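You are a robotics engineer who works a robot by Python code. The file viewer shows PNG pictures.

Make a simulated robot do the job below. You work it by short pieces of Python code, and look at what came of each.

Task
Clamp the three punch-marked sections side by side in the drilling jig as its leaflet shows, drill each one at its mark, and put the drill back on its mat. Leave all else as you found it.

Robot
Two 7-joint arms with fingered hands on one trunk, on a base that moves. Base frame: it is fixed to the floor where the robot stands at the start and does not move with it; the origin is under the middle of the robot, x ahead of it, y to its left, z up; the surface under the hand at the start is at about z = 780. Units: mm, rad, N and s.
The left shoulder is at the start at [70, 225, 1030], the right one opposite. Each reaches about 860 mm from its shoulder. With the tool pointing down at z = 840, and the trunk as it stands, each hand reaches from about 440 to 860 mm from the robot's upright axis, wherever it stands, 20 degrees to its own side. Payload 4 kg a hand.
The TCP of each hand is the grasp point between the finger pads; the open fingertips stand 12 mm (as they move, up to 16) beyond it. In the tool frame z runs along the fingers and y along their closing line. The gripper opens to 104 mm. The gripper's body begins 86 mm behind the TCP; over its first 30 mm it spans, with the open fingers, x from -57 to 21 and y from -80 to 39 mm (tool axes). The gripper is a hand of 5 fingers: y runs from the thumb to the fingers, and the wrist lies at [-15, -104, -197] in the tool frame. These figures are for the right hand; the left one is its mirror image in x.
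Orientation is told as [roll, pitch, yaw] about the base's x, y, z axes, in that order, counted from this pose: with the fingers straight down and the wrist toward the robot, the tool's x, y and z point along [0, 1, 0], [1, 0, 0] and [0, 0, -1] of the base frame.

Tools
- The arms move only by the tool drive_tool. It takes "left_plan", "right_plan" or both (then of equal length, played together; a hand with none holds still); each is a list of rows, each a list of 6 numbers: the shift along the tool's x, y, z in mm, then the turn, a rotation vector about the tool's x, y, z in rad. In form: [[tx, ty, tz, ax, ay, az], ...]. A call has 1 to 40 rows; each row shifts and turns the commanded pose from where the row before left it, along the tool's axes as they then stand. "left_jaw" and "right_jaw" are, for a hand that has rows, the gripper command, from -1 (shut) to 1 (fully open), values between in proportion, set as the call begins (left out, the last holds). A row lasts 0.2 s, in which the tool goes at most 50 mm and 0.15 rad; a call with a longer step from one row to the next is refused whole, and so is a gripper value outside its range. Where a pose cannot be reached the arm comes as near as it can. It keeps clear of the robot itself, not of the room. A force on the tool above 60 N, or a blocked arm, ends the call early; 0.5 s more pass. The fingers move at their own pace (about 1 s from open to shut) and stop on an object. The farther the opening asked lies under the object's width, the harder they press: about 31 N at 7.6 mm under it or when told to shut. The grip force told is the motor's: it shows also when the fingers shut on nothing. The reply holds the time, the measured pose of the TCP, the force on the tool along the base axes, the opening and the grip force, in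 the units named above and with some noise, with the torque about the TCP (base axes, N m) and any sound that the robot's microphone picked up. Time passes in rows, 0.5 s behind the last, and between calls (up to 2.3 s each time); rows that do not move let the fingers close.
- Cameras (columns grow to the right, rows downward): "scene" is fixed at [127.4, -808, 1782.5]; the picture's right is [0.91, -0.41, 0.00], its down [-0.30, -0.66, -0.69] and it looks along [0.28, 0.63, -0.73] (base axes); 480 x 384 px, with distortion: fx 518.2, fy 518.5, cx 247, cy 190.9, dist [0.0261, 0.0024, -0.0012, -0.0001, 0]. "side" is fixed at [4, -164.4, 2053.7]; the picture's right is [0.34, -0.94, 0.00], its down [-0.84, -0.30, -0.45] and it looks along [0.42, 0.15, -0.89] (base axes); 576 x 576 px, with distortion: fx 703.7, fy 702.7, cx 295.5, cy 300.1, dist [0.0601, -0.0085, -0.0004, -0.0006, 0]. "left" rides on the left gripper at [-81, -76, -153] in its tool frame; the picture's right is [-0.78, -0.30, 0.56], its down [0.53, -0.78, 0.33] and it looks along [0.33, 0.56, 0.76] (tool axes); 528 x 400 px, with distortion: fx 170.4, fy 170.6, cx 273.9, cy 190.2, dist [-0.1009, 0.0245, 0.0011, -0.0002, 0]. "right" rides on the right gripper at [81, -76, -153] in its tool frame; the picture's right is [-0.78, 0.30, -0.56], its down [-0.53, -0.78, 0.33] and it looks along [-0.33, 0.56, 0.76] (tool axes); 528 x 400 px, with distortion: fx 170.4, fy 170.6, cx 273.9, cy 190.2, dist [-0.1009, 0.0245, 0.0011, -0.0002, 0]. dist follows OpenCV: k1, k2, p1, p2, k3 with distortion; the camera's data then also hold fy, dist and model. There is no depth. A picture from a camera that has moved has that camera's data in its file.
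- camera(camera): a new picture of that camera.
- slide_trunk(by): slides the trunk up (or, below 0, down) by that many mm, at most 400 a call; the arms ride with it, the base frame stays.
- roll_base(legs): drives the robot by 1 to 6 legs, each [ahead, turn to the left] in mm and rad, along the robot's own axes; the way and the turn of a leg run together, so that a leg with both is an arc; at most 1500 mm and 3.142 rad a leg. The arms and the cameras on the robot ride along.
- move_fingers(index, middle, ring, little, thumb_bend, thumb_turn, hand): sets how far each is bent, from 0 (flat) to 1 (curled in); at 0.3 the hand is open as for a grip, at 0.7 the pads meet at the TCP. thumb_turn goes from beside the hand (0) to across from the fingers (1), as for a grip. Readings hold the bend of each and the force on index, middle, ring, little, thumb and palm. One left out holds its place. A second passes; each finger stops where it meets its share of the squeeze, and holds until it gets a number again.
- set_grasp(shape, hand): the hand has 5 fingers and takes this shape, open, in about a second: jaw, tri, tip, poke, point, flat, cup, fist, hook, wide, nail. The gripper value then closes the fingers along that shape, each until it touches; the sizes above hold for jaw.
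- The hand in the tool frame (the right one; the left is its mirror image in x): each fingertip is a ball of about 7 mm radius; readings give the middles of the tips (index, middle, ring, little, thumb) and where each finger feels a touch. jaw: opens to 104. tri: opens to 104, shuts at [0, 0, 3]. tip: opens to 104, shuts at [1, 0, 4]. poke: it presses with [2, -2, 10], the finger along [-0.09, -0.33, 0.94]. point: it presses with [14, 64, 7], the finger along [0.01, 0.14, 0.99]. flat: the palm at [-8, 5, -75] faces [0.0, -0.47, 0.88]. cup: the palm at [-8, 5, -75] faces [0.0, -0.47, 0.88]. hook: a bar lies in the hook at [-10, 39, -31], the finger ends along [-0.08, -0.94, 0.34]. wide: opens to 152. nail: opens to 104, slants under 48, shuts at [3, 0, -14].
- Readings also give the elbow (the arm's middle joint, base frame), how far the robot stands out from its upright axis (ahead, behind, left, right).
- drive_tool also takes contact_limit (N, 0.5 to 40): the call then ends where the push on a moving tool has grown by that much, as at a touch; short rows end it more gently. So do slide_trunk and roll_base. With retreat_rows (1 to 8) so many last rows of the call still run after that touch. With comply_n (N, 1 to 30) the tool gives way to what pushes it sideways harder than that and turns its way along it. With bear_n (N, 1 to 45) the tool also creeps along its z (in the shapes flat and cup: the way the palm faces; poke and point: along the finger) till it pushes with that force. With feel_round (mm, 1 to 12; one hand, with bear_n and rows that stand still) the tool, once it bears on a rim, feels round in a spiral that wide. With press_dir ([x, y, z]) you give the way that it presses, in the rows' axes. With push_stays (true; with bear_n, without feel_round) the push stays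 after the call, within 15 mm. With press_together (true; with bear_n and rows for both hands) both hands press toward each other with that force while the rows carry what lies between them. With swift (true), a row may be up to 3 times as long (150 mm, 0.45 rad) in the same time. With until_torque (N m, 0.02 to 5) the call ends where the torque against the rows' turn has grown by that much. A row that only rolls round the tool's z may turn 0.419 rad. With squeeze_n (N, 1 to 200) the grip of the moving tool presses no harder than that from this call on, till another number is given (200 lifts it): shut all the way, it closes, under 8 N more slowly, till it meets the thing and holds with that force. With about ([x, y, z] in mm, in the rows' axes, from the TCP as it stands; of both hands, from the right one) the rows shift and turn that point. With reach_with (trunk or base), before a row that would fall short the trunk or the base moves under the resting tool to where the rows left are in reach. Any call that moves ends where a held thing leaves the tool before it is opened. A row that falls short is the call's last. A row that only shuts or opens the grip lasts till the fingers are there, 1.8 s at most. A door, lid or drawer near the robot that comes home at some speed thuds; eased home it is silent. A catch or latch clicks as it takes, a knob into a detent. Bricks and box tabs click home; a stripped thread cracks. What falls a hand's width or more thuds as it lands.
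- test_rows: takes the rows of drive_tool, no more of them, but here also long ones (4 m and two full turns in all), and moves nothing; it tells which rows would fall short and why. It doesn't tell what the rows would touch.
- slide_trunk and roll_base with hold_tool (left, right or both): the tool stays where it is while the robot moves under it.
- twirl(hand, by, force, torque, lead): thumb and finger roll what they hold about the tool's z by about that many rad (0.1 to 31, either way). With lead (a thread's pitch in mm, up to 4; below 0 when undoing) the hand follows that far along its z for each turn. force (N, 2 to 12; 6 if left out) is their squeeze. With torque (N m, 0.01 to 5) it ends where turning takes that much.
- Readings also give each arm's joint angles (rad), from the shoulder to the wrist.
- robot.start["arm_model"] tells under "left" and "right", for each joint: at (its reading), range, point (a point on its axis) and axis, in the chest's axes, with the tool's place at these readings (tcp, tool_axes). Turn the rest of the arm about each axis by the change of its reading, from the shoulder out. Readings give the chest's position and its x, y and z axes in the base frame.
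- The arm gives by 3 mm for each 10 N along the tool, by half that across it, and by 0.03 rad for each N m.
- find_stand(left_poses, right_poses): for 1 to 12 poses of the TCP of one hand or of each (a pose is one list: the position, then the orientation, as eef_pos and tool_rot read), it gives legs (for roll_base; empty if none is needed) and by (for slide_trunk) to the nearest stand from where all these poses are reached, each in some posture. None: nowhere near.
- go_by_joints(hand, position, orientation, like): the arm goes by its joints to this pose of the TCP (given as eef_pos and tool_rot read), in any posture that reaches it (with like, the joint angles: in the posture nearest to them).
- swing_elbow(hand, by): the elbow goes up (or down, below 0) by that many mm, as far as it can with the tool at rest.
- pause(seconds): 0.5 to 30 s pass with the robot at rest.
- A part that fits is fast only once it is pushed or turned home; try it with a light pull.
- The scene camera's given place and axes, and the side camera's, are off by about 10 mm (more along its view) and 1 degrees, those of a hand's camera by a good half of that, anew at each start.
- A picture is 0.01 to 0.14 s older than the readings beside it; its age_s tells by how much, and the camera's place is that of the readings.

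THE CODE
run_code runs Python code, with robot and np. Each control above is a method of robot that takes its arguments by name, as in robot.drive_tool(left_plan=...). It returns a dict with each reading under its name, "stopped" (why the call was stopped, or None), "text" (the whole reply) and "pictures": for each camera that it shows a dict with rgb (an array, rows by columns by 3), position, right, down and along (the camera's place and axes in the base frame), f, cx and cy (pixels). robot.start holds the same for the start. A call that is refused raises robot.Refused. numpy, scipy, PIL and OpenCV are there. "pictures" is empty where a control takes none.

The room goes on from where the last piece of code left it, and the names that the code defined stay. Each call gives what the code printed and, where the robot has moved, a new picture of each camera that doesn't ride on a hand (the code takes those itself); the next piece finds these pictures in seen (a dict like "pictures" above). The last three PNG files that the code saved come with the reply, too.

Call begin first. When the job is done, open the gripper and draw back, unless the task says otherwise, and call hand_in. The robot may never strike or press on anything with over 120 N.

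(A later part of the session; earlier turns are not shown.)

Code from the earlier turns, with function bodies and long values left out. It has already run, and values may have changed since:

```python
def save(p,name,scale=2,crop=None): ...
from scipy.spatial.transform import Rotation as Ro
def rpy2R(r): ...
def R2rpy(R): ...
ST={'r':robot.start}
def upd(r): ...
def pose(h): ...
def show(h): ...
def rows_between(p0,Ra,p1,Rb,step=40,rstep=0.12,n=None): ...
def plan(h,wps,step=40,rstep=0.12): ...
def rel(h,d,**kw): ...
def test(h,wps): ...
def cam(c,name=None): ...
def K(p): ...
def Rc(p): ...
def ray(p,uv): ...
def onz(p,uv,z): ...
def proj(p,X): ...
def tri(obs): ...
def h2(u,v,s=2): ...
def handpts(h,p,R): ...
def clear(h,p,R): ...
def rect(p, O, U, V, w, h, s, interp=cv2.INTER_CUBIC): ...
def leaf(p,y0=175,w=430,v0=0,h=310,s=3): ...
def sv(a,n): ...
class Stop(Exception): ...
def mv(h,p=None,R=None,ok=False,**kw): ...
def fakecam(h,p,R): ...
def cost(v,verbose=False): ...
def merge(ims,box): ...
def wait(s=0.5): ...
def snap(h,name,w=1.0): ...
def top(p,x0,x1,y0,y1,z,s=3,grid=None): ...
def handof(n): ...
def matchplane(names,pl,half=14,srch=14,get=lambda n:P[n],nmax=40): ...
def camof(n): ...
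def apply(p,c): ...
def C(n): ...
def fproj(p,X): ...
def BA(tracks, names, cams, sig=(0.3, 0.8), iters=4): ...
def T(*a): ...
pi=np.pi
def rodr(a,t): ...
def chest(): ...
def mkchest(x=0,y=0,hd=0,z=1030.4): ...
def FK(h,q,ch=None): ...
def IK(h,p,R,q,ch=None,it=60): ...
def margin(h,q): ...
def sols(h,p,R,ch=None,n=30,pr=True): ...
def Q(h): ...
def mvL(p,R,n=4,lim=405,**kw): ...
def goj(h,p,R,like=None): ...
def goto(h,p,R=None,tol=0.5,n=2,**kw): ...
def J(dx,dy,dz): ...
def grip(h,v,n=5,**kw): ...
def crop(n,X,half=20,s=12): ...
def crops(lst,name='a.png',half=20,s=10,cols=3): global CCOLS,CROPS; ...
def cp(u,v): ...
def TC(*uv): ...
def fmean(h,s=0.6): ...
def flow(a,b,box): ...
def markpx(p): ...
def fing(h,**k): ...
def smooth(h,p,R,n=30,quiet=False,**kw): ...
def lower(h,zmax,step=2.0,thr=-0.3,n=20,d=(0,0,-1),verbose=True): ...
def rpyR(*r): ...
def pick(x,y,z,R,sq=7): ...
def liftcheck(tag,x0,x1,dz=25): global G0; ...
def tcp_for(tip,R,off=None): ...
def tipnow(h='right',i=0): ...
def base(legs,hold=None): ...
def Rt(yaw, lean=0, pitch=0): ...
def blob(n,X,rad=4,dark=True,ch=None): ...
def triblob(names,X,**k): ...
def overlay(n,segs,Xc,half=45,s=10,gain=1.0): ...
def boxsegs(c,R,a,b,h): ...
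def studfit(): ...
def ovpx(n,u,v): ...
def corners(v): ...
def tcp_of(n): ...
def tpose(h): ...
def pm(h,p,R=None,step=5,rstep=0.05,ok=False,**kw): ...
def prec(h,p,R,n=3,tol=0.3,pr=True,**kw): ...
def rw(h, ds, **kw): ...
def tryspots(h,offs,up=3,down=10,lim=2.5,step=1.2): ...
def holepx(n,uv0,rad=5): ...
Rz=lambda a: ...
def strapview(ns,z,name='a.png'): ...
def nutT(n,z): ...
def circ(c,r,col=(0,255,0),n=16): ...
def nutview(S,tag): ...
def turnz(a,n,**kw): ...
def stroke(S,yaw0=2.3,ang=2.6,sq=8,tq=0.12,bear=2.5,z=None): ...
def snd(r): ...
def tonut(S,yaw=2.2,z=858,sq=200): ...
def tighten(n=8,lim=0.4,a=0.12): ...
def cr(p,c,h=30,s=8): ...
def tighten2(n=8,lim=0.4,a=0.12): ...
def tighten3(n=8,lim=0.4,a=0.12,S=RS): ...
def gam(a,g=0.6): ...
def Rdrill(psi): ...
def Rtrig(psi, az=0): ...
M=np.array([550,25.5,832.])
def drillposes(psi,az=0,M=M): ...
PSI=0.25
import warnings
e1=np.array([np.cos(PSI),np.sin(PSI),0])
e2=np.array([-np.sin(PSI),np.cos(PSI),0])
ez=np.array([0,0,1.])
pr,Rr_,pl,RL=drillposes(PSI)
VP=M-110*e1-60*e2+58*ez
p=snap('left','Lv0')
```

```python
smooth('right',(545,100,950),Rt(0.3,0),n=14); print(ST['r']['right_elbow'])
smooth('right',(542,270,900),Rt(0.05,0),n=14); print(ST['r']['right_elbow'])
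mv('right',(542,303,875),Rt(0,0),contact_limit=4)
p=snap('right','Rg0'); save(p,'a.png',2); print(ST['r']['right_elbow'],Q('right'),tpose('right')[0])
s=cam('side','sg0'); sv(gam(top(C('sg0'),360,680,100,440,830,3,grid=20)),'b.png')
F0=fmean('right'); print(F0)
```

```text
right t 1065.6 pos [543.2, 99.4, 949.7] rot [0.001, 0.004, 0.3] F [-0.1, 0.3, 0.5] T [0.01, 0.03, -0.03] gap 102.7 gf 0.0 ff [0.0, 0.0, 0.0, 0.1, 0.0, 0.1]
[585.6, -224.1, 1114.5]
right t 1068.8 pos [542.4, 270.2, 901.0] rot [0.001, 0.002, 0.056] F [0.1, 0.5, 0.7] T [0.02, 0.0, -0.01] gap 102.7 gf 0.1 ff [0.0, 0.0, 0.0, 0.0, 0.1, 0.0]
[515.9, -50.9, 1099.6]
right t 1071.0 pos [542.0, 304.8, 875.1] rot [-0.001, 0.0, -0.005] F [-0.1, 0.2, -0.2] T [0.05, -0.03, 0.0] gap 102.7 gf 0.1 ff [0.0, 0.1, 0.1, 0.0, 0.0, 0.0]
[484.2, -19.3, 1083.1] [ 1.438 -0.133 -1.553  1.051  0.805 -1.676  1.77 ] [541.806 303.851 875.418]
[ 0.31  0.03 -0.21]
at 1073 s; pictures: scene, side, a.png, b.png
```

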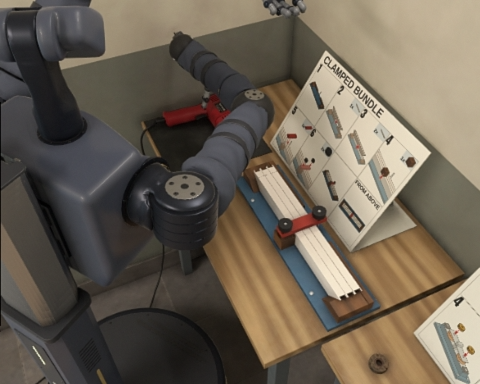

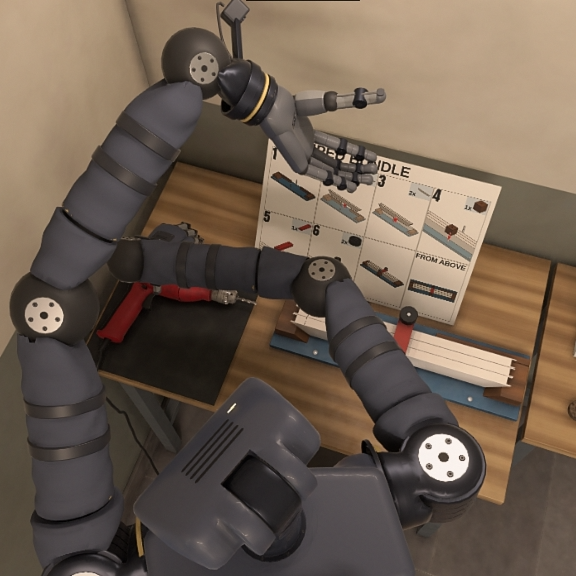

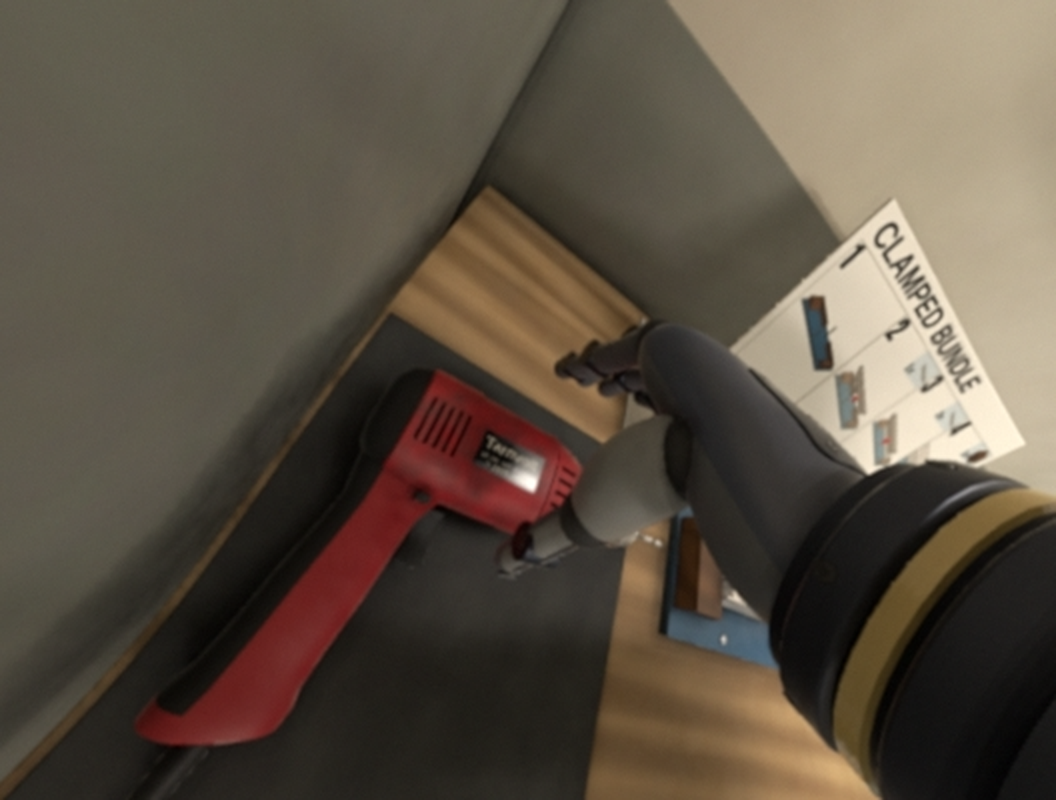

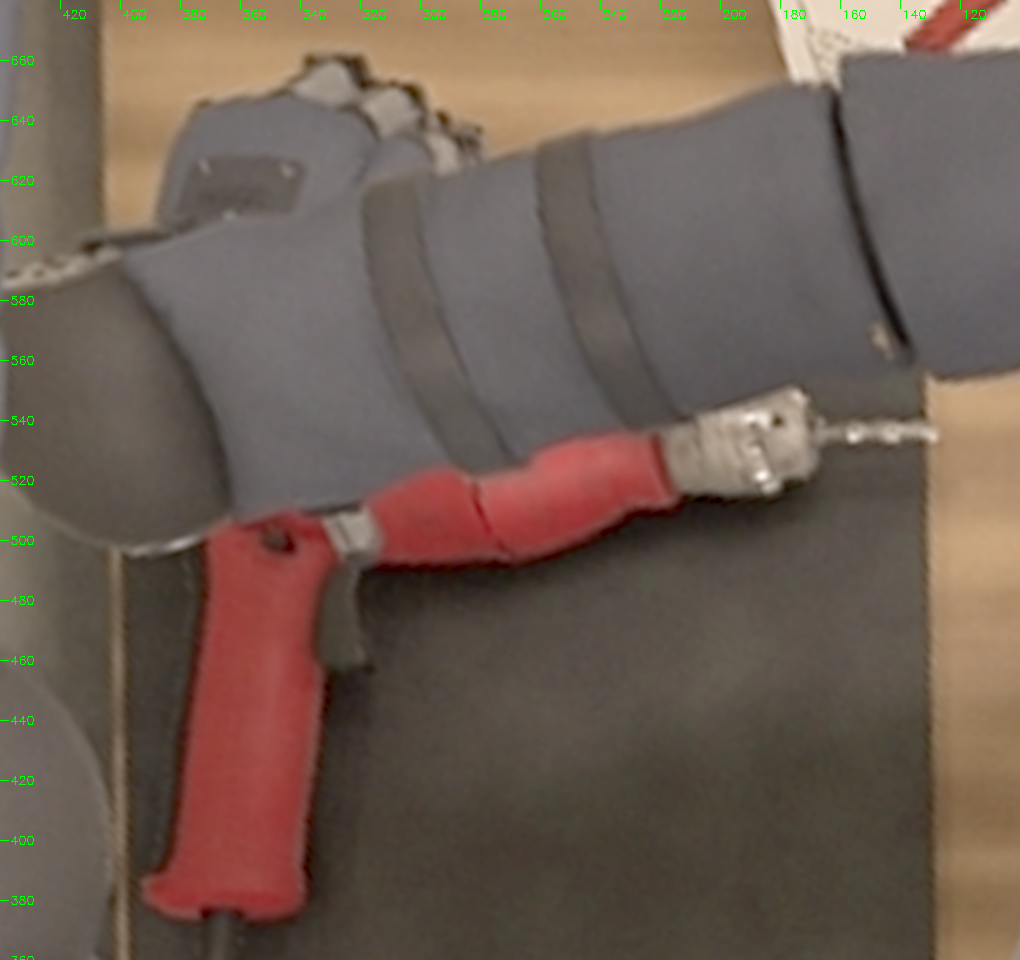

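```python
mv('right',(542,302,830),Rt(0,0),contact_limit=3,ok=True)
p=snap('right','Rg1',0.6)
r=mv('right',(542,302,800),Rt(0,0),contact_limit=3,ok=True)
p=snap('right','Rg2'); save(p,'a.png',2); print(tpose('right')[0],ST['r']['right_elbow'])
sv(gam(top(C('Rg2'),380,640,200,420,814,4,grid=20)),'b.png')
```

```text
right t 1074.9 pos [543.2, 300.9, 828.3] rot [0.0, -0.002, -0.005] F [0.8, 0.5, -0.1] T [0.0, -0.02, 0.0] gap 102.7 gf 0.0 ff [0.0, 0.0, 0.0, 0.1, 0.0, 0.0]
right t 1077.1 pos [541.1, 300.5, 802.1] rot [-0.002, -0.003, 0.004] F [-0.6, -0.1, 0.3] T [0.03, -0.02, 0.01] gap 102.7 gf 0.0 ff [0.0, 0.0, 0.1, 0.0, 0.1, 0.0]
[541.909 299.608 802.081] [474.7, -17.5, 1050.7]
at 1078 s; pictures: scene, side, a.png, b.png
```

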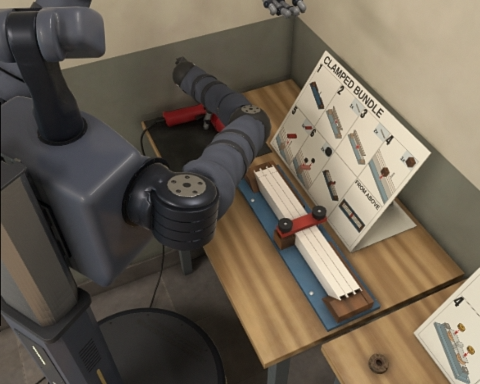

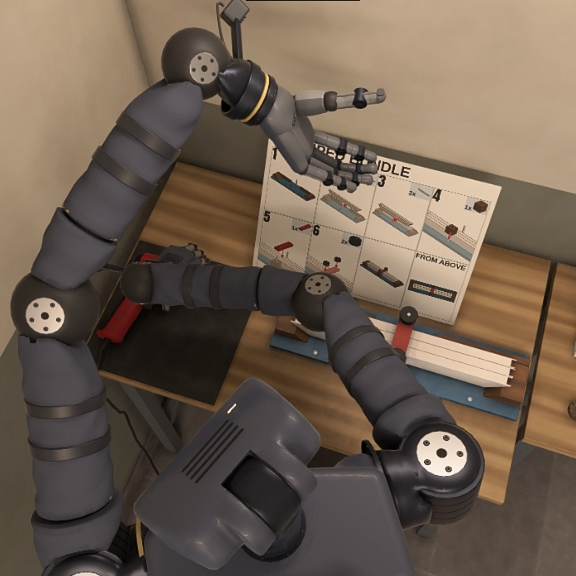

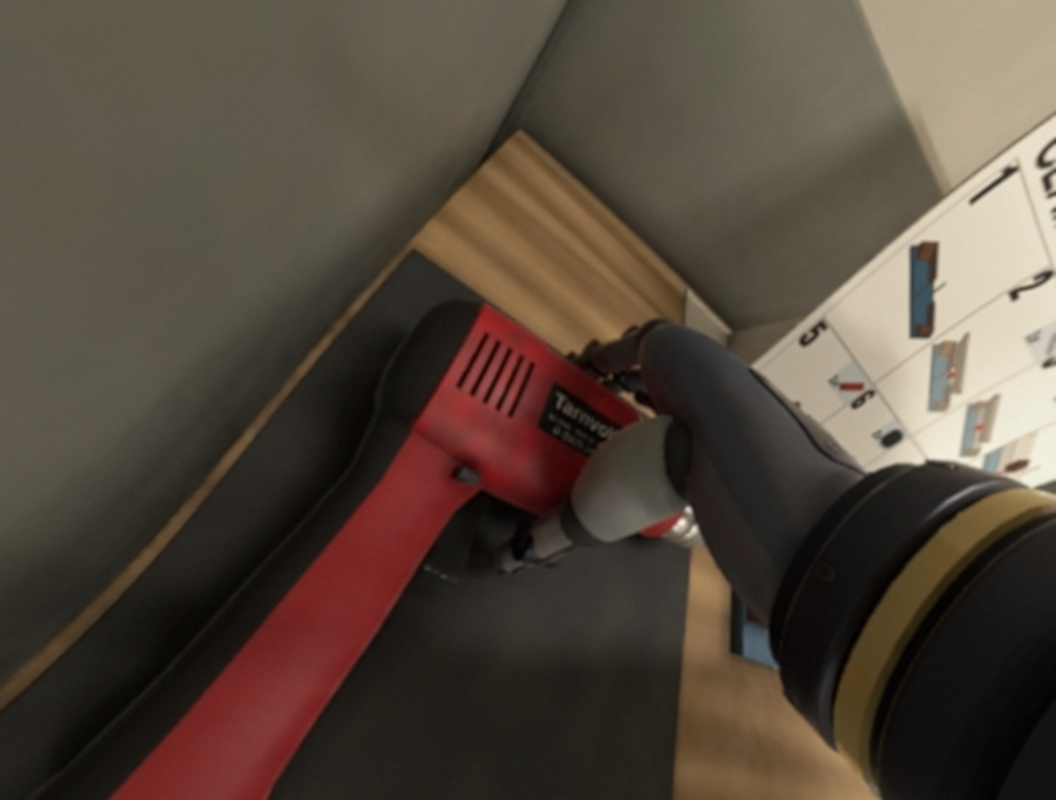

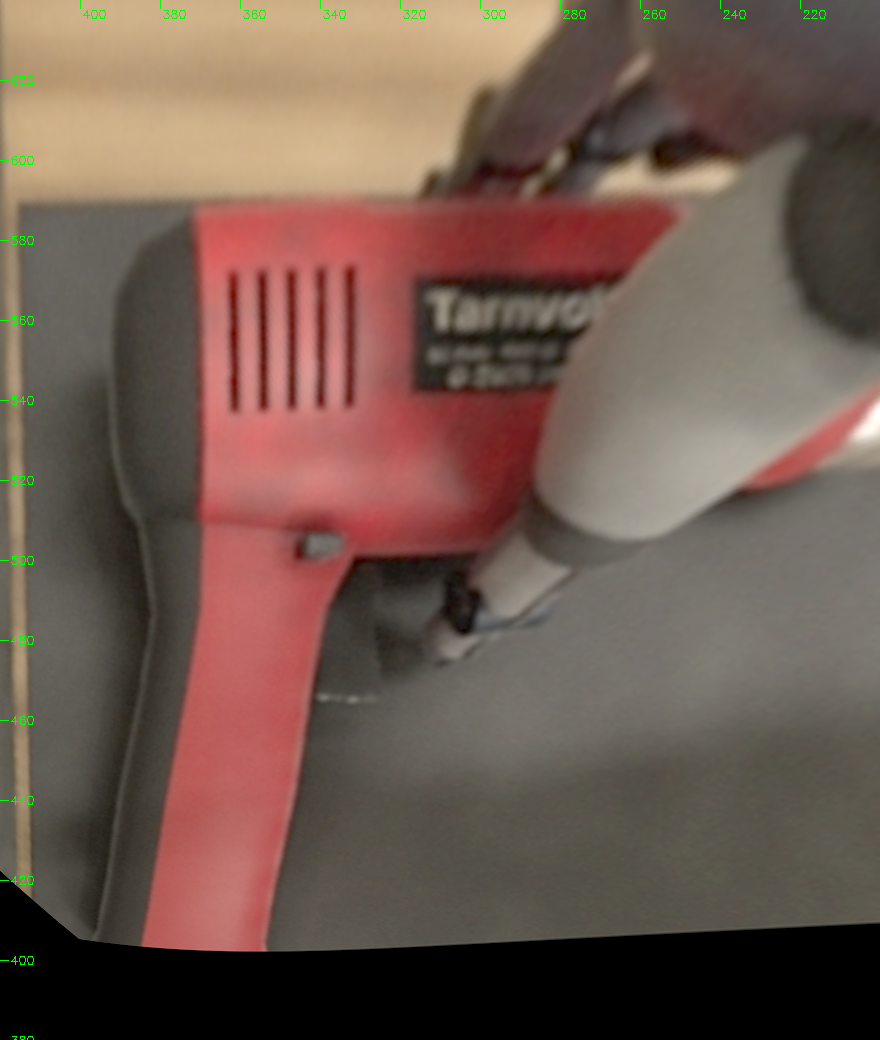

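```python
r=mv('right',(542,301,798.5),Rt(0,0),contact_limit=3,ok=True)
p=snap('right','Rg3',0.6); print(tpose('right')[0])
grip('right',-1,n=8,squeeze_n=12)
grip('right',-1,n=8,squeeze_n=200)
p=snap('right','Rg4',0.5); save(p,'a.png',2); show('right')
sv(np.hstack([gam(top(C(n),380,640,240,420,814,3,grid=20)) for n in ('Rg3','Rg4')]),'b.png')
```

```text
right t 1078.7 pos [542.4, 301.3, 797.6] rot [-0.002, -0.001, 0.004] F [0.4, 0.1, 0.1] T [-0.01, -0.03, 0.0] gap 102.7 gf 0.1 ff [0.0, 0.0, 0.0, 0.1, 0.4, 0.1]
  > right_touch: [-, -, -, -, [2.6, -39.2, -33.7]]
[541.587 300.181 798.478]
right t 1082.1 pos [541.9, 301.4, 797.4] rot [0.0, -0.005, 0.005] F [-2.1, -0.3, 0.3] T [0.01, -0.1, 0.03] gap 71.7 gf 11.9 ff [4.4, 5.7, 0.1, 0.1, 12.4, 0.1]
  > right_touch: [[7.3, 32.9, -21.8], [-11.6, 30.7, 0.7], -, -, [1.4, -37.8, -28.0]]
[0.37, 0.49, 0.46, 0.44, 0.45, 0.99] [[6.1, 45.9, 5.7], [-10.6, 34.3, 4.6], [-26.7, 38.9, -0.2], [-42.5, 42.3, -11.7], [0.0, -41.1, 3.1]]
right t 1083.8 pos [539.4, 300.7, 795.3] rot [0.0, 0.002, 0.004] F [-4.1, -1.6, 0.3] T [0.06, 0.06, 0.12] gap 61.2 gf 31.0 ff [12.8, 12.2, 3.5, 0.1, 30.9, 0.1]
  > right_touch: [[6.8, 35.0, -22.9], [-11.3, 32.0, 0.1], [-25.7, 32.9, -2.7], -, [0.2, -32.6, -3.7]]
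[0.44, 0.49, 0.48, 0.47, 0.53, 1.0] [[6.0, 39.1, 5.9], [-10.6, 34.3, 4.6], [-27.3, 36.7, -0.1], [-42.9, 39.1, -12.5], [-0.1, -36.6, 2.9]]
right t 1084.3 pos [539.4, 300.7, 795.3] rot [0.0, 0.002, 0.004] F [-5.0, -0.8, 0.7] T [0.1, 0.04, 0.14] gap 61.2 gf 31.1 ff [12.7, 12.2, 3.4, 0.1, 30.9, 0.1]
  > right_touch: [[7.0, 34.7, -20.9], [-11.0, 31.9, 0.2], [-26.4, 32.6, -3.1], -, [-0.2, -32.5, -4.2]]
at 1084 s; pictures: scene, side, a.png, b.png
```

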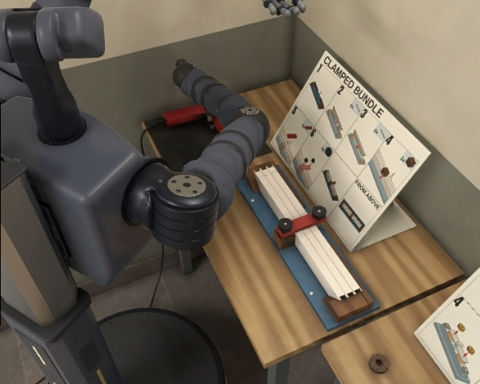

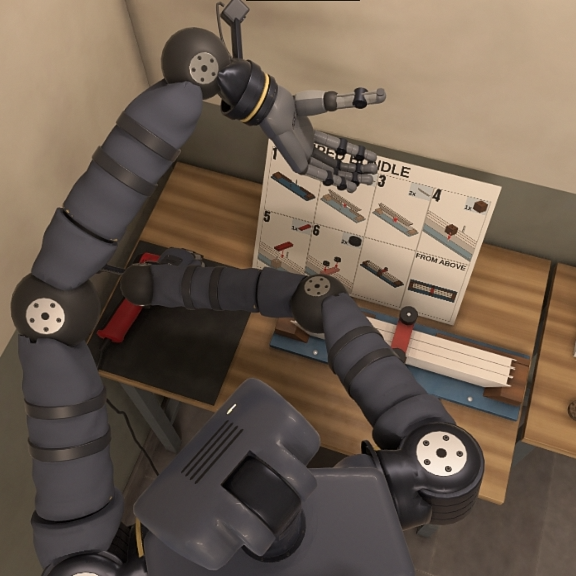

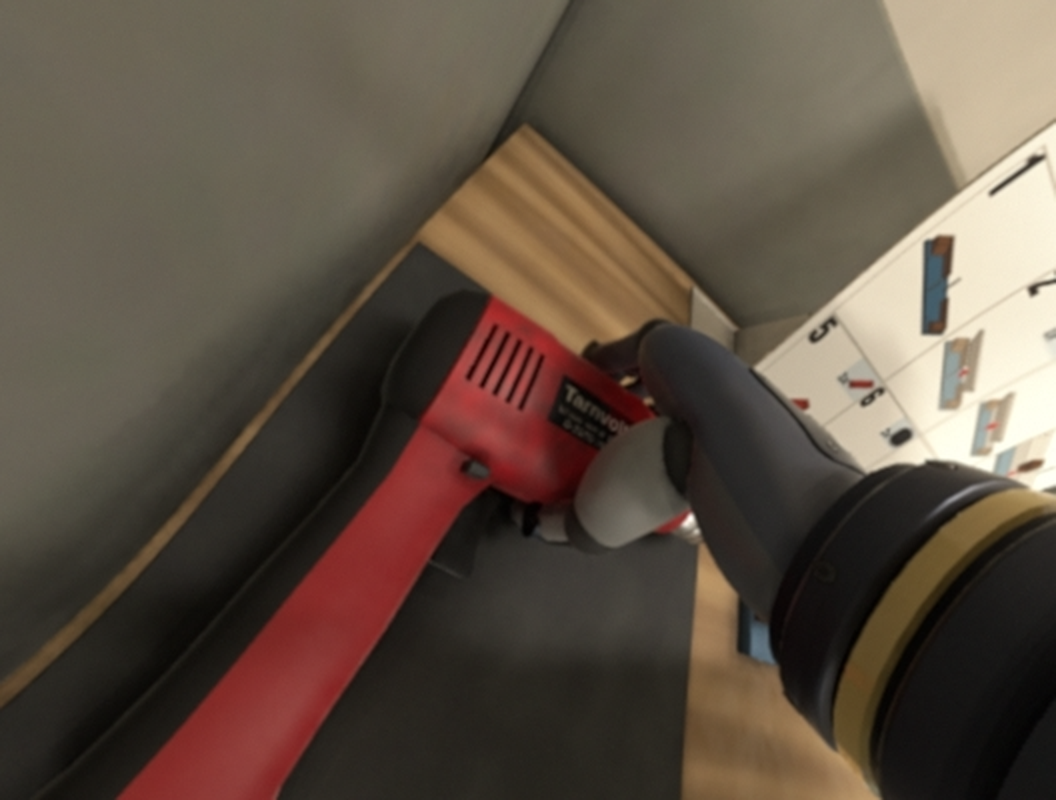

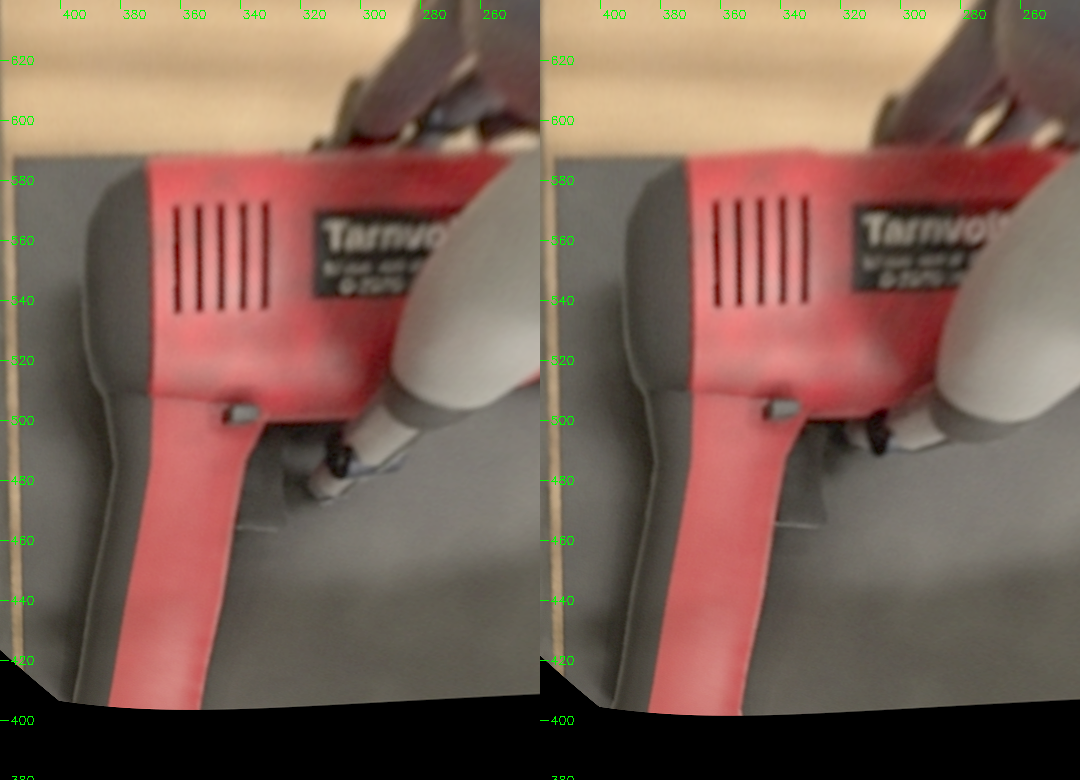

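```python
GR=pose('right')
def loads(h='right',s=1.0):
    r=upd(robot.pause(seconds=s)); print(h,r[h+'_eef_pos'],r[h+'_tool_rot'],'Fm',r[h+'_mean force'],'T',r[h+'_torque'],'ff',r[h+'_finger forces'],r.get(h+'_touch'),snd(r)); return r
for i in range(3):
    r=upd(robot.drive_tool(right_plan=[[0,0,-1.5,0,0,0]]*3)); print(r['stopped']); loads()
    if r['stopped']: break
p=snap('right','Rg5',0); save(p,'a.png',2)
```

```text
None
right [539.8, 301.3, 797.0] [-0.002, 0.008, 0.007] Fm [-3.29, 0.01, -6.78] T [0.07, 0.08, 0.17] ff [11.1, 12.8, 3.8, 0.0, 30.6, 0.0] [[8.0, 35.9, -22.4], [-10.7, 33.3, -0.8], [-26.6, 33.3, -2.6], None, [0.1, -32.9, -3.6]] []
None
right [543.5, 300.6, 804.7] [-0.003, -0.004, 0.003] Fm [-2.13, 0.06, -12.05] T [-0.09, -0.14, 0.13] ff [9.8, 12.3, 2.5, 0.1, 29.3, 0.0] [[6.9, 35.8, -22.4], [-10.9, 31.1, 1.6], [-25.7, 34.5, -3.5], None, [-0.5, -32.8, -4.8]] []
None
right [544.0, 302.3, 809.0] [-0.003, -0.005, 0.003] Fm [-1.48, 0.02, -12.31] T [-0.08, -0.1, 0.12] ff [10.1, 12.7, 2.7, 0.2, 29.8, 0.1] [[7.6, 35.8, -22.2], [-11.0, 31.5, 1.9], [-26.7, 34.2, -3.8], None, [0.0, -33.1, -5.2]] []
at 1090 s; pictures: scene, side, a.png
```

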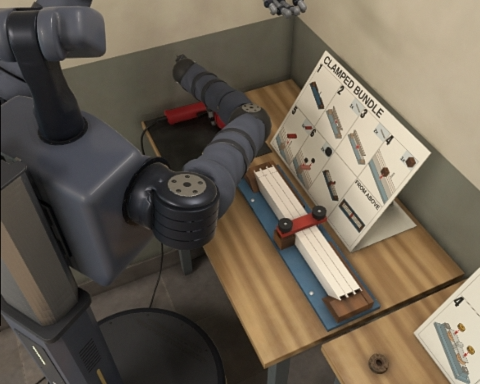

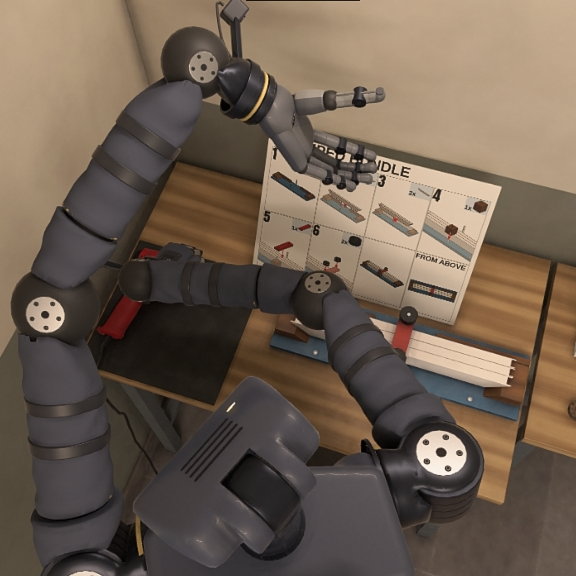

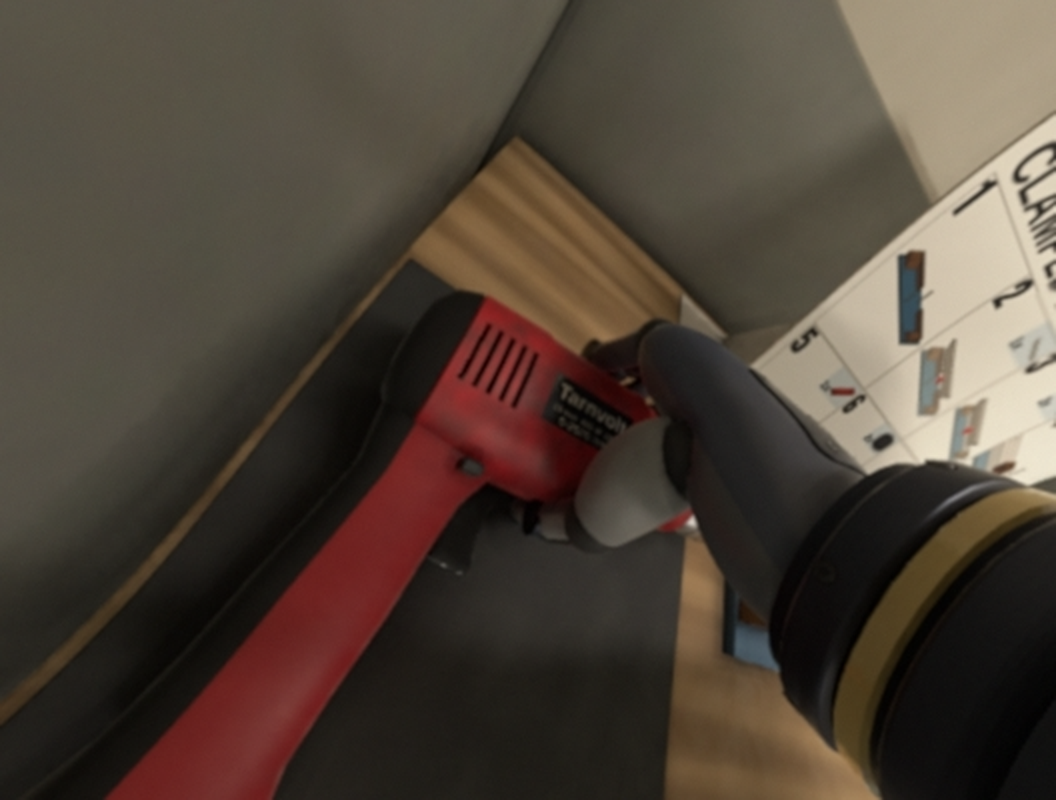

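```python
def intool(n,z=-16,x0=-160,x1=60,y0=-60,y1=110,s=3):
    # picture rectified on the tool's plane z (right hand); up = tool +y, left = tool +x
    p=C(n); t,R=tcp_of(n)
    return rect(p,t+R@np.array([y1,x1,z]),-R[:,0],-R[:,1],y1-y0,x1-x0,s)
for i in range(2):
    r=upd(robot.drive_tool(right_plan=[[0,0,-2,0,0,0]]*4)); print(r['stopped']); loads()
    snap('right','Rg%d'%(6+i),0)
    if r['stopped']: break
sv(np.hstack([gam(intool(n,s=2.5)) for n in ('Rg4','Rg5','Rg6','Rg7')]),'a.png')
```

```text
None
right [544.6, 301.8, 819.0] [-0.005, -0.006, 0.002] Fm [-0.92, 0.1, -12.71] T [-0.13, -0.23, 0.07] ff [10.2, 12.7, 2.4, 0.4, 30.2, 0.1] [[7.5, 35.3, -22.5], [-10.6, 31.1, 2.2], [-25.7, 34.6, -5.3], None, [-0.1, -31.7, -4.7]] []
None
right [543.3, 301.6, 827.1] [-0.005, -0.001, 0.002] Fm [-0.44, 0.25, -12.75] T [-0.14, -0.32, 0.04] ff [10.6, 12.8, 2.4, 0.3, 30.2, 0.1] [[7.2, 37.3, -21.2], [-11.9, 30.8, 2.3], [-26.9, 34.0, -4.8], [-42.4, 31.4, -25.6], [0.3, -31.7, -4.6]] []
at 1095 s; pictures: scene, side, a.png
```

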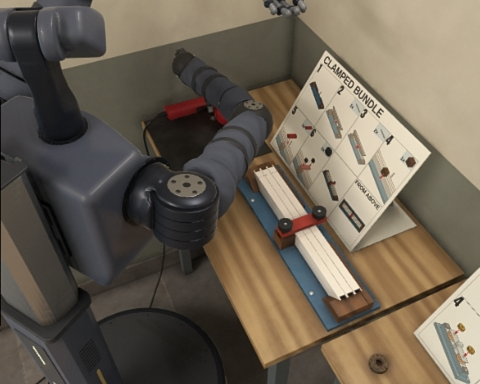

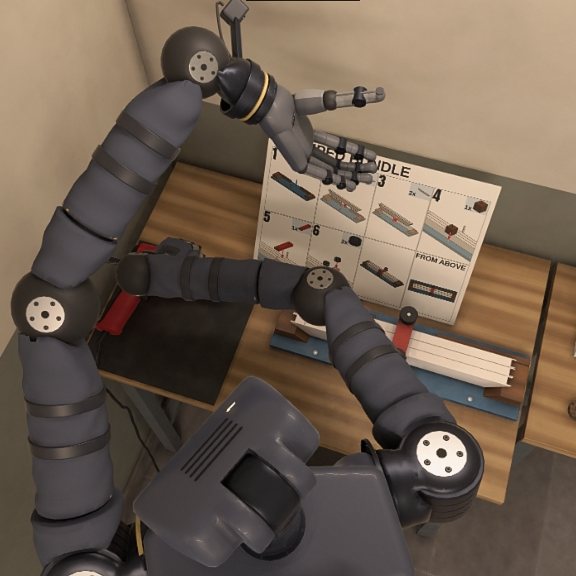

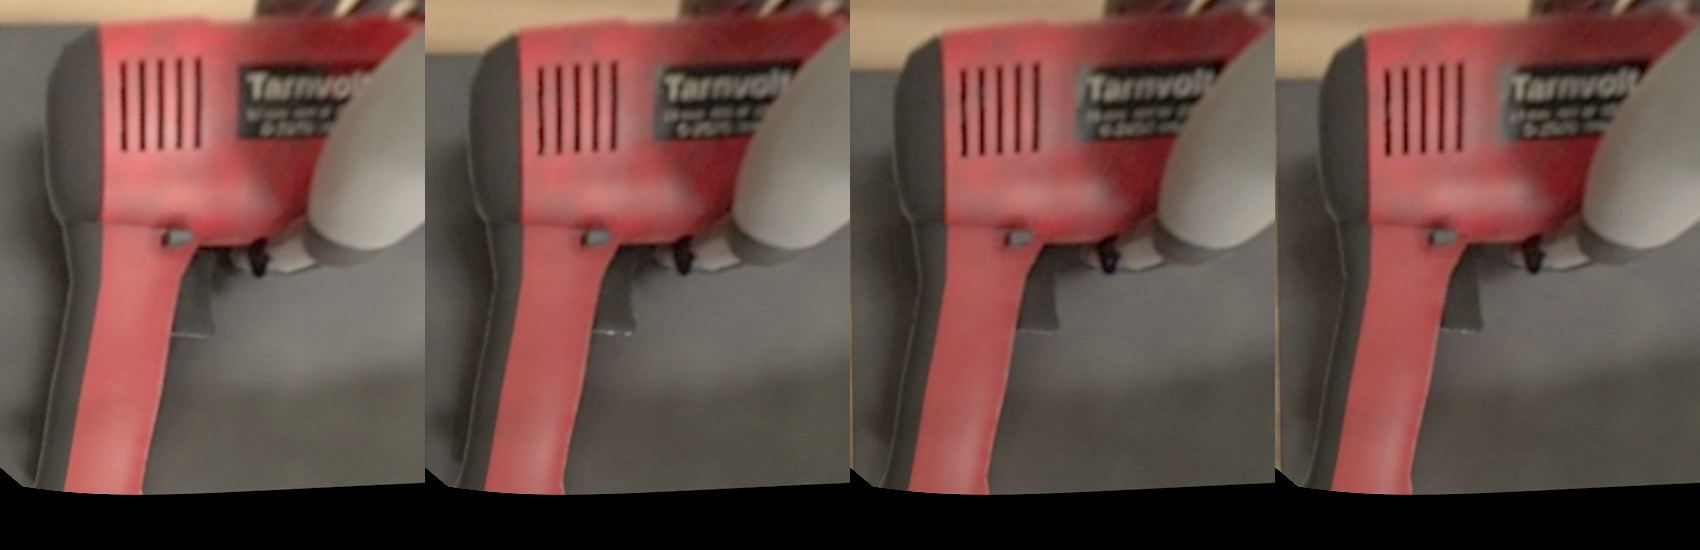

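```python
def Rroll(th,psi=0): return Rz(psi)@Ro.from_euler('x',th).as_matrix()@Rt(0,0)
print(Rroll(pi/2).round(2))
smooth('right',(538,290,860),Rroll(0.1),n=10); loads()
smooth('right',(530,275,900),Rroll(0.5),n=18); loads(); print(ST['r']['right_elbow'],Q('right')); snap('right','Rg8',0)
smooth('right',(525,260,955),Rroll(1.0),n=18); loads(); print(ST['r']['right_elbow'],Q('right')); snap('right','Rg9',0)
sv(np.hstack([gam(intool(n,s=2.5)) for n in ('Rg7','Rg8','Rg9')]),'a.png')
```

```text
[[ 0.  1.  0.]
 [ 0.  0.  1.]
 [ 1.  0. -0.]]
right t 1097.6 pos [538.1, 289.3, 858.8] rot [0.103, 0.003, -0.005] F [0.0, -0.2, -12.6] T [-0.11, -0.3, -0.04] gap 58.5 gf 31.2 ff [10.6, 13.3, 1.5, 0.9, 30.0, 0.0]
  > right_touch: [[6.6, 37.5, -22.3], [-12.0, 31.8, 1.7], [-25.6, 34.6, -6.1], [-44.3, 32.3, -26.0], [-0.7, -31.8, -5.0]]
right [538.3, 289.1, 858.3] [0.103, 0.003, -0.005] Fm [0.1, 0.03, -12.74] T [-0.13, -0.3, -0.03] ff [10.6, 13.4, 1.6, 0.8, 30.0, 0.0] [[7.4, 36.6, -21.1], [-12.1, 30.6, 1.7], [-26.6, 34.4, -6.0], [-43.8, 31.6, -26.3], [0.3, -32.4, -4.7]] []
right t 1102.5 pos [529.7, 275.0, 900.7] rot [0.501, 0.001, 0.0] F [0.0, 0.3, -12.9] T [-0.07, -0.33, 0.02] gap 58.7 gf 31.1 ff [10.4, 13.1, 1.4, 2.8, 30.2, 0.1]
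  > right_touch: [[7.0, 37.2, -21.9], [-12.1, 31.8, 1.7], [-26.7, 34.8, -6.9], [-45.3, 30.6, -27.5], [-0.8, -31.9, -4.6]]
right [529.6, 275.1, 900.6] [0.499, 0.001, 0.0] Fm [0.05, 0.03, -12.91] T [-0.05, -0.32, 0.05] ff [10.5, 12.9, 1.3, 2.3, 29.9, 0.0] [[7.2, 36.7, -22.3], [-12.7, 30.6, 1.7], [-26.9, 34.4, -6.1], [-44.3, 32.0, -27.0], [0.2, -31.8, -5.0]] []
[546.9, -116.2, 1055.5] [ 1.353  0.227 -1.499  1.686  0.571 -1.541  2.213]
right t 1107.5 pos [526.9, 261.5, 955.8] rot [1.0, 0.003, 0.002] F [0.9, -0.5, -13.6] T [0.0, -0.5, 0.03] gap 58.1 gf 30.8 ff [10.8, 13.9, 2.2, 2.3, 31.6, 0.1]
  > right_touch: [[5.9, 37.1, -22.9], [-12.0, 30.3, 1.1], [-26.7, 33.9, -5.9], [-44.4, 32.5, -27.5], [-2.5, -31.7, -5.9]]
right [526.8, 261.5, 955.8] [1.001, 0.002, 0.005] Fm [-0.24, 0.01, -13.88] T [0.08, -0.52, 0.06] ff [10.6, 13.4, 1.2, 3.9, 30.9, 0.0] [[6.4, 36.9, -21.8], [-11.5, 31.1, 1.1], [-26.9, 35.2, -5.7], [-45.3, 32.6, -28.0], [-1.9, -31.8, -5.9]] []
[565.0, -190.8, 1024.1] [ 1.223  0.442 -1.447  1.988  0.188 -1.344  2.548]
at 1109 s; pictures: scene, side, a.png
```

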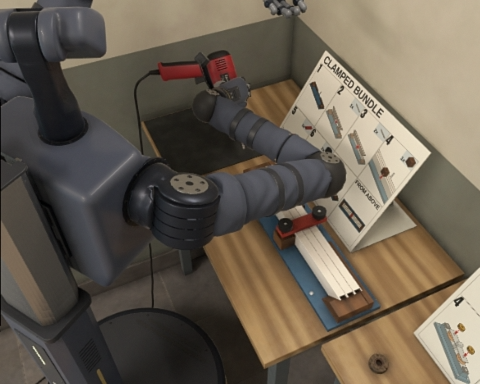

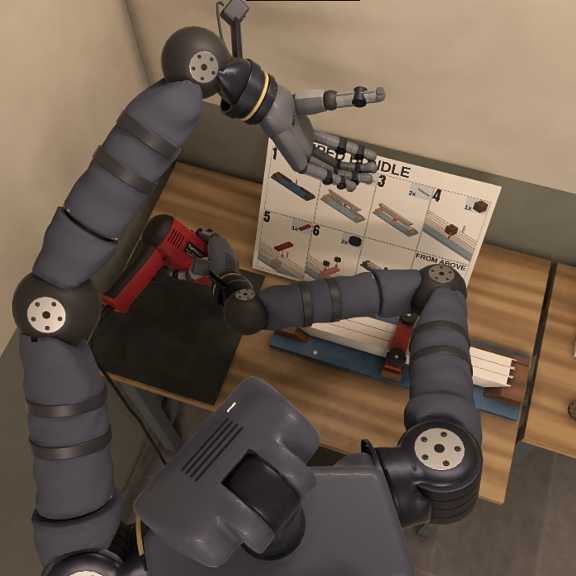

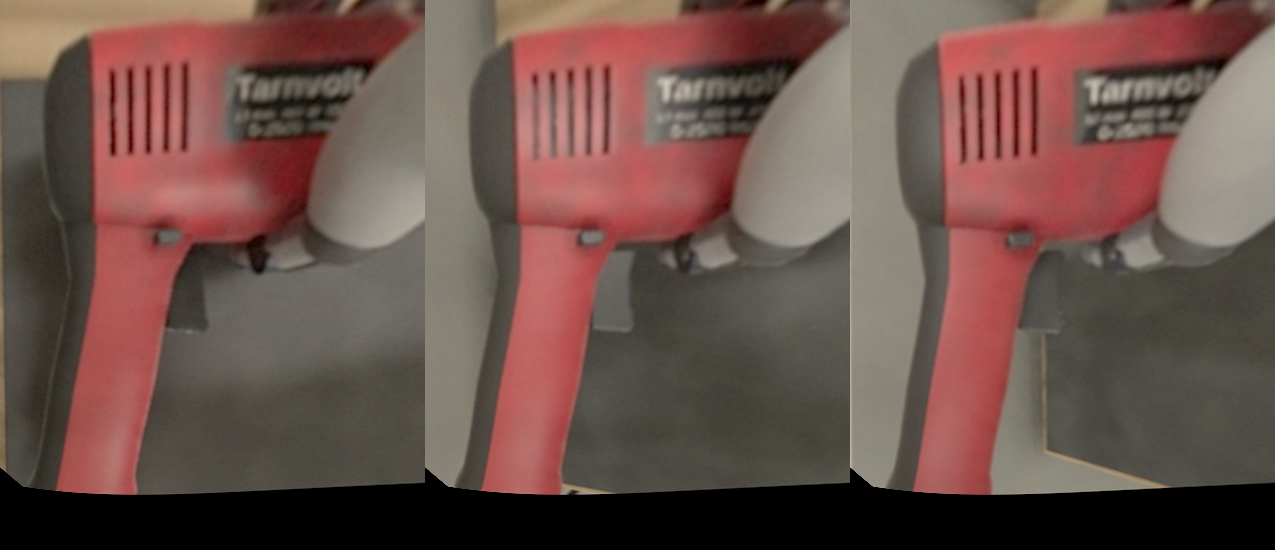

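```python
test('right',[((525,240,1005),Rroll(pi/2,0.25)),((540,100,1030),Rroll(pi/2,0.25)),((546,42,1010),Rroll(pi/2,0.25))])
q=Q('right')
for ch in (chest(),mkchest(-3,-155,0.6,1134)):
    for psi in (0.1,0.25,0.45):
        pr,R,pl,RLx=drillposes(psi); S=sols('right',pr,R,ch,n=40,pr=False)
        S=[x for x in S if x[6]>1.0]; S.sort(key=lambda x:FK('right',x,ch)[2][3][2])
        print(ch[0].round(),psi)
        for x in S[::max(1,len(S)//5)]: print('  ',x.round(2),FK('right',x,ch)[2][3].round())
```

```text
every row is in reach
right fingertips at the last pose, as now bent (base frame): [[582.0, 57.0, 1014.0], [576.0, 53.0, 997.0], [579.0, 51.0, 981.0], [583.0, 39.0, 965.0], [511.0, 36.0, 1007.0]]
[  71. -105. 1126.] 0.1
   [-0.16  0.41  0.01  2.42  0.6  -0.61  1.48] [ 305. -376.  824.]
   [-0.16  0.45 -0.01  2.42  0.56 -0.59  1.55] [ 313. -385.  829.]
   [-0.16  0.53 -0.05  2.42  0.47 -0.55  1.68] [ 328. -402.  841.]
   [-0.16  0.58 -0.07  2.42  0.41 -0.52  1.78] [ 337. -412.  849.]
   [-0.08  0.9  -0.28  2.42 -0.14 -0.47  2.51] [ 403. -460.  916.]
   [-0.02  1.01 -0.38  2.42 -0.32 -0.5   2.76] [ 425. -469.  943.]
   [ 0.03  1.06 -0.46  2.42 -0.41 -0.52  2.88] [ 437. -472.  959.]
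   [-0.98  2.48  0.12  2.42  2.32  1.43  1.03] [ 558. -288. 1256.]
[  71. -105. 1126.] 0.25
   [-0.1   0.9  -0.18  2.35  0.41 -0.3   2.03] [ 400. -463.  917.]
   [-0.05  1.02 -0.28  2.35  0.01 -0.27  2.5 ] [ 423. -475.  949.]
   [ 0.03  1.13 -0.41  2.35 -0.35 -0.29  2.91] [ 442. -481.  978.]
   [ 0.03  1.13 -0.41  2.35 -0.35 -0.29  2.92] [ 442. -481.  978.]
   [-0.92  2.52  0.02  2.35  2.14  1.35  1.19] [ 551. -283. 1272.]
[  71. -105. 1126.] 0.45
   [ 0.11  1.18 -0.44  2.23 -0.21  0.01  2.86] [ 455. -482.  997.]
   [ 0.11  1.19 -0.44  2.23  0.13  0.01  2.52] [ 455. -482.  998.]
   [ 0.12  1.19 -0.44  2.23  0.3   0.01  2.35] [ 455. -482.  998.]
   [ 0.12  1.19 -0.45  2.23  0.36  0.01  2.29] [ 455. -482.  998.]
   [ 1.91  1.28 -2.49  2.23  1.68  0.56  1.21] [ 521. -448. 1147.]
   [ 1.91  1.27 -2.49  2.23  1.68  0.56  1.21] [ 521. -448. 1147.]
   [ 1.92  1.27 -2.5   2.23  1.68  0.57  1.21] [ 522. -448. 1148.]
   [-1.04  1.98  0.4   2.23  1.71  0.7   1.24] [ 532. -426. 1180.]
[  -3 -155 1134] 0.1
   [ 0.11  0.1   0.1   2.13  0.79 -0.79  1.06] [ 247. -299.  810.]
   [ 0.24  0.8  -0.43  2.13  0.08 -0.41  2.32] [ 372. -451.  909.]
   [ 0.28  0.86 -0.5   2.13 -0.05 -0.41  2.5 ] [ 384. -458.  925.]
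   [ 0.4   0.97 -0.68  2.13 -0.29 -0.43  2.83] [ 406. -468.  958.]
   [ 0.4   0.97 -0.68  2.13 -0.29 -0.43  2.83] [ 407. -468.  958.]
   [ 0.41  0.97 -0.69  2.13 -0.3  -0.43  2.85] [ 408. -469.  960.]
   [ 0.41  0.97 -0.69  2.13 -0.3  -0.43  2.85] [ 408. -469.  960.]
   [ 0.44  0.99 -0.73  2.13 -0.34 -0.44  2.91] [ 412. -470.  966.]
   [-1.1   2.38  0.39  2.13  2.35  1.11  1.04] [ 494. -359. 1228.]
[  -3 -155 1134] 0.25
   [ 0.14  0.43 -0.05  2.05  1.05 -0.62  1.12] [ 310. -378.  839.]
   [ 0.32  0.91 -0.5   2.05  0.41 -0.22  2.12] [ 393. -465.  940.]
   [ 0.37  0.96 -0.59  2.05  0.15 -0.2   2.42] [ 403. -471.  956.]
   [ 0.46  1.03 -0.72  2.05 -0.22 -0.21  2.85] [ 415. -476.  978.]
   [ 0.49  1.04 -0.76  2.05 -0.31 -0.21  2.95] [ 419. -476.  984.]
   [ 1.9   0.99 -2.5   2.05  2.09  0.78  1.06] [ 487. -419. 1180.]
[  -3 -155 1134] 0.45
   [ 0.6   1.07 -0.84  1.92 -0.25  0.09  2.95] [ 430. -475. 1001.]
   [ 0.6   1.07 -0.84  1.92 -0.24  0.09  2.94] [ 430. -474. 1001.]
   [ 1.17  1.17 -1.56  1.92  1.33  0.28  1.54] [ 460. -470. 1078.]
   [ 1.36  1.17 -1.78  1.92  1.42  0.35  1.49] [ 467. -464. 1098.]
   [ 1.89  1.   -2.49  1.92  1.65  0.67  1.47] [ 486. -422. 1179.]
   [ 1.91 -0.32  2.51  1.92  2.57  1.94  2.17] [ 380.  -53. 1224.]
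at 1109 s; pictures: scene, side
```

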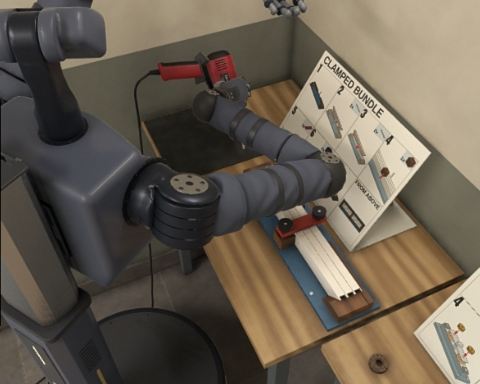

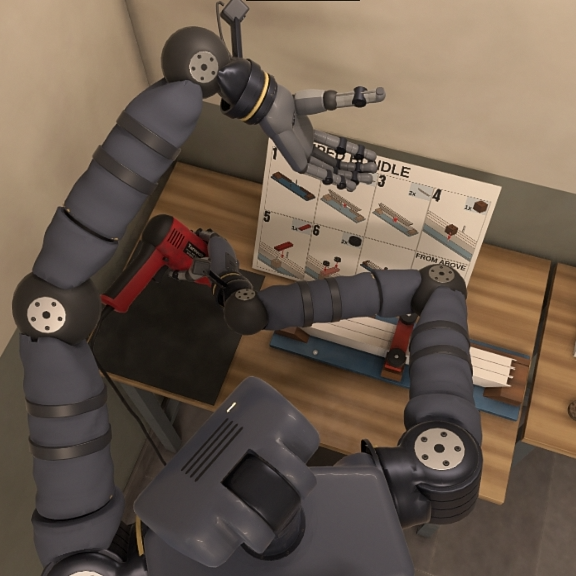

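```python
smooth('right',(525,250,975),Rroll(1.0),n=8)
base([[-88,0]],'right'); loads(); print(Q('right'))
r=upd(robot.slide_trunk(by=60,hold_tool='right')); print(r['chest position'],r['right_elbow'],Q('right'),r['stopped'])
smooth('right',(525,230,1010),Rroll(1.3,0.1),n=14); loads(); print(ST['r']['right_elbow'],Q('right'))
smooth('right',(525,200,1035),Rroll(pi/2,0.2),n=14); loads(); print(ST['r']['right_elbow'],Q('right')); snap('right','Rg10',0)
sv(np.hstack([gam(intool(n,s=2.5)) for n in ('Rg7','Rg9','Rg10')]),'a.png')
```

```text
right t 1111.3 pos [523.9, 248.7, 974.3] rot [1.001, -0.006, -0.004] F [-0.6, -0.1, -13.0] T [0.04, -0.52, 0.06] gap 58.5 gf 31.0 ff [10.5, 13.2, 0.9, 4.0, 30.8, 0.1]
  > right_touch: [[7.0, 36.9, -22.4], [-11.4, 31.1, 1.1], [-26.9, 33.7, -6.4], [-45.2, 31.8, -28.1], [-1.0, -31.5, -5.7]]
[-5.6, -155.4, 0.596] [0.8, -154.8, 1126.0] Lelbow [167.0, 171.6, 1329.1] Relbow [493.2, -228.7, 1047.2] [489.0, -101.3, 1379.9] [524.9, 248.4, 974.8]
right [524.4, 248.3, 974.9] [1.004, 0.001, -0.009] Fm [-0.31, -0.06, -12.81] T [0.08, -0.33, -0.02] ff [11.4, 13.8, 1.0, 1.8, 29.7, 0.0] [[7.2, 36.9, -22.7], [-12.3, 30.5, 0.6], [-27.1, 34.3, -5.8], [-43.8, 31.7, -27.9], [-0.2, -32.4, -5.5]] []
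[ 1.293  0.41  -1.403  1.728  0.297 -1.148  2.445]
[-0.2, -155.4, 1187.1] [485.7, -228.2, 1073.7] [ 1.189  0.401 -1.447  1.676  0.161 -1.075  2.508] None
right t 1119.9 pos [524.9, 229.3, 1010.8] rot [1.296, -0.001, 0.106] F [-0.1, 0.7, -14.0] T [0.13, -0.39, 0.01] gap 59.3 gf 31.1 ff [10.4, 12.6, 1.5, 4.2, 30.3, 0.0]
  > right_touch: [[6.9, 36.7, -22.8], [-12.4, 30.6, 0.7], [-25.9, 34.5, -6.2], [-44.7, 32.1, -28.7], [-1.3, -30.8, -4.7]]
right [525.1, 229.2, 1010.7] [1.296, -0.001, 0.106] Fm [-0.35, -0.11, -13.53] T [0.16, -0.43, 0.03] ff [10.3, 12.7, 1.3, 4.2, 29.5, 0.1] [[7.1, 36.9, -23.5], [-11.5, 30.9, 1.6], [-25.6, 34.5, -6.1], [-44.1, 31.8, -28.8], [-0.2, -32.5, -5.3]] []
[473.4, -283.4, 1028.3] [ 0.988  0.522 -1.246  1.768 -0.075 -0.789  2.602]
right t 1125.0 pos [522.5, 201.2, 1036.8] rot [1.574, 0.002, 0.193] F [0.2, -0.6, -14.1] T [0.21, -0.54, 0.02] gap 58.8 gf 31.5 ff [10.2, 12.0, 1.0, 5.0, 29.6, 0.0]
  > right_touch: [[7.0, 37.0, -23.0], [-13.8, 30.7, 1.2], [-27.0, 35.1, -7.2], [-45.1, 31.7, -28.2], [-0.4, -32.6, -4.6]]
right [522.5, 201.3, 1036.8] [1.574, 0.002, 0.193] Fm [-0.03, -0.39, -14.07] T [0.25, -0.54, 0.03] ff [10.4, 12.0, 1.0, 5.1, 29.5, 0.1] [[6.3, 37.0, -22.9], [-12.4, 31.0, 0.5], [-27.9, 35.9, -7.0], [-45.3, 32.5, -27.6], [-0.4, -32.1, -5.4]] []
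[424.4, -317.1, 958.1] [ 0.653  0.508 -0.878  1.798 -0.213 -0.456  2.564]
at 1126 s; pictures: scene, side, a.png
```

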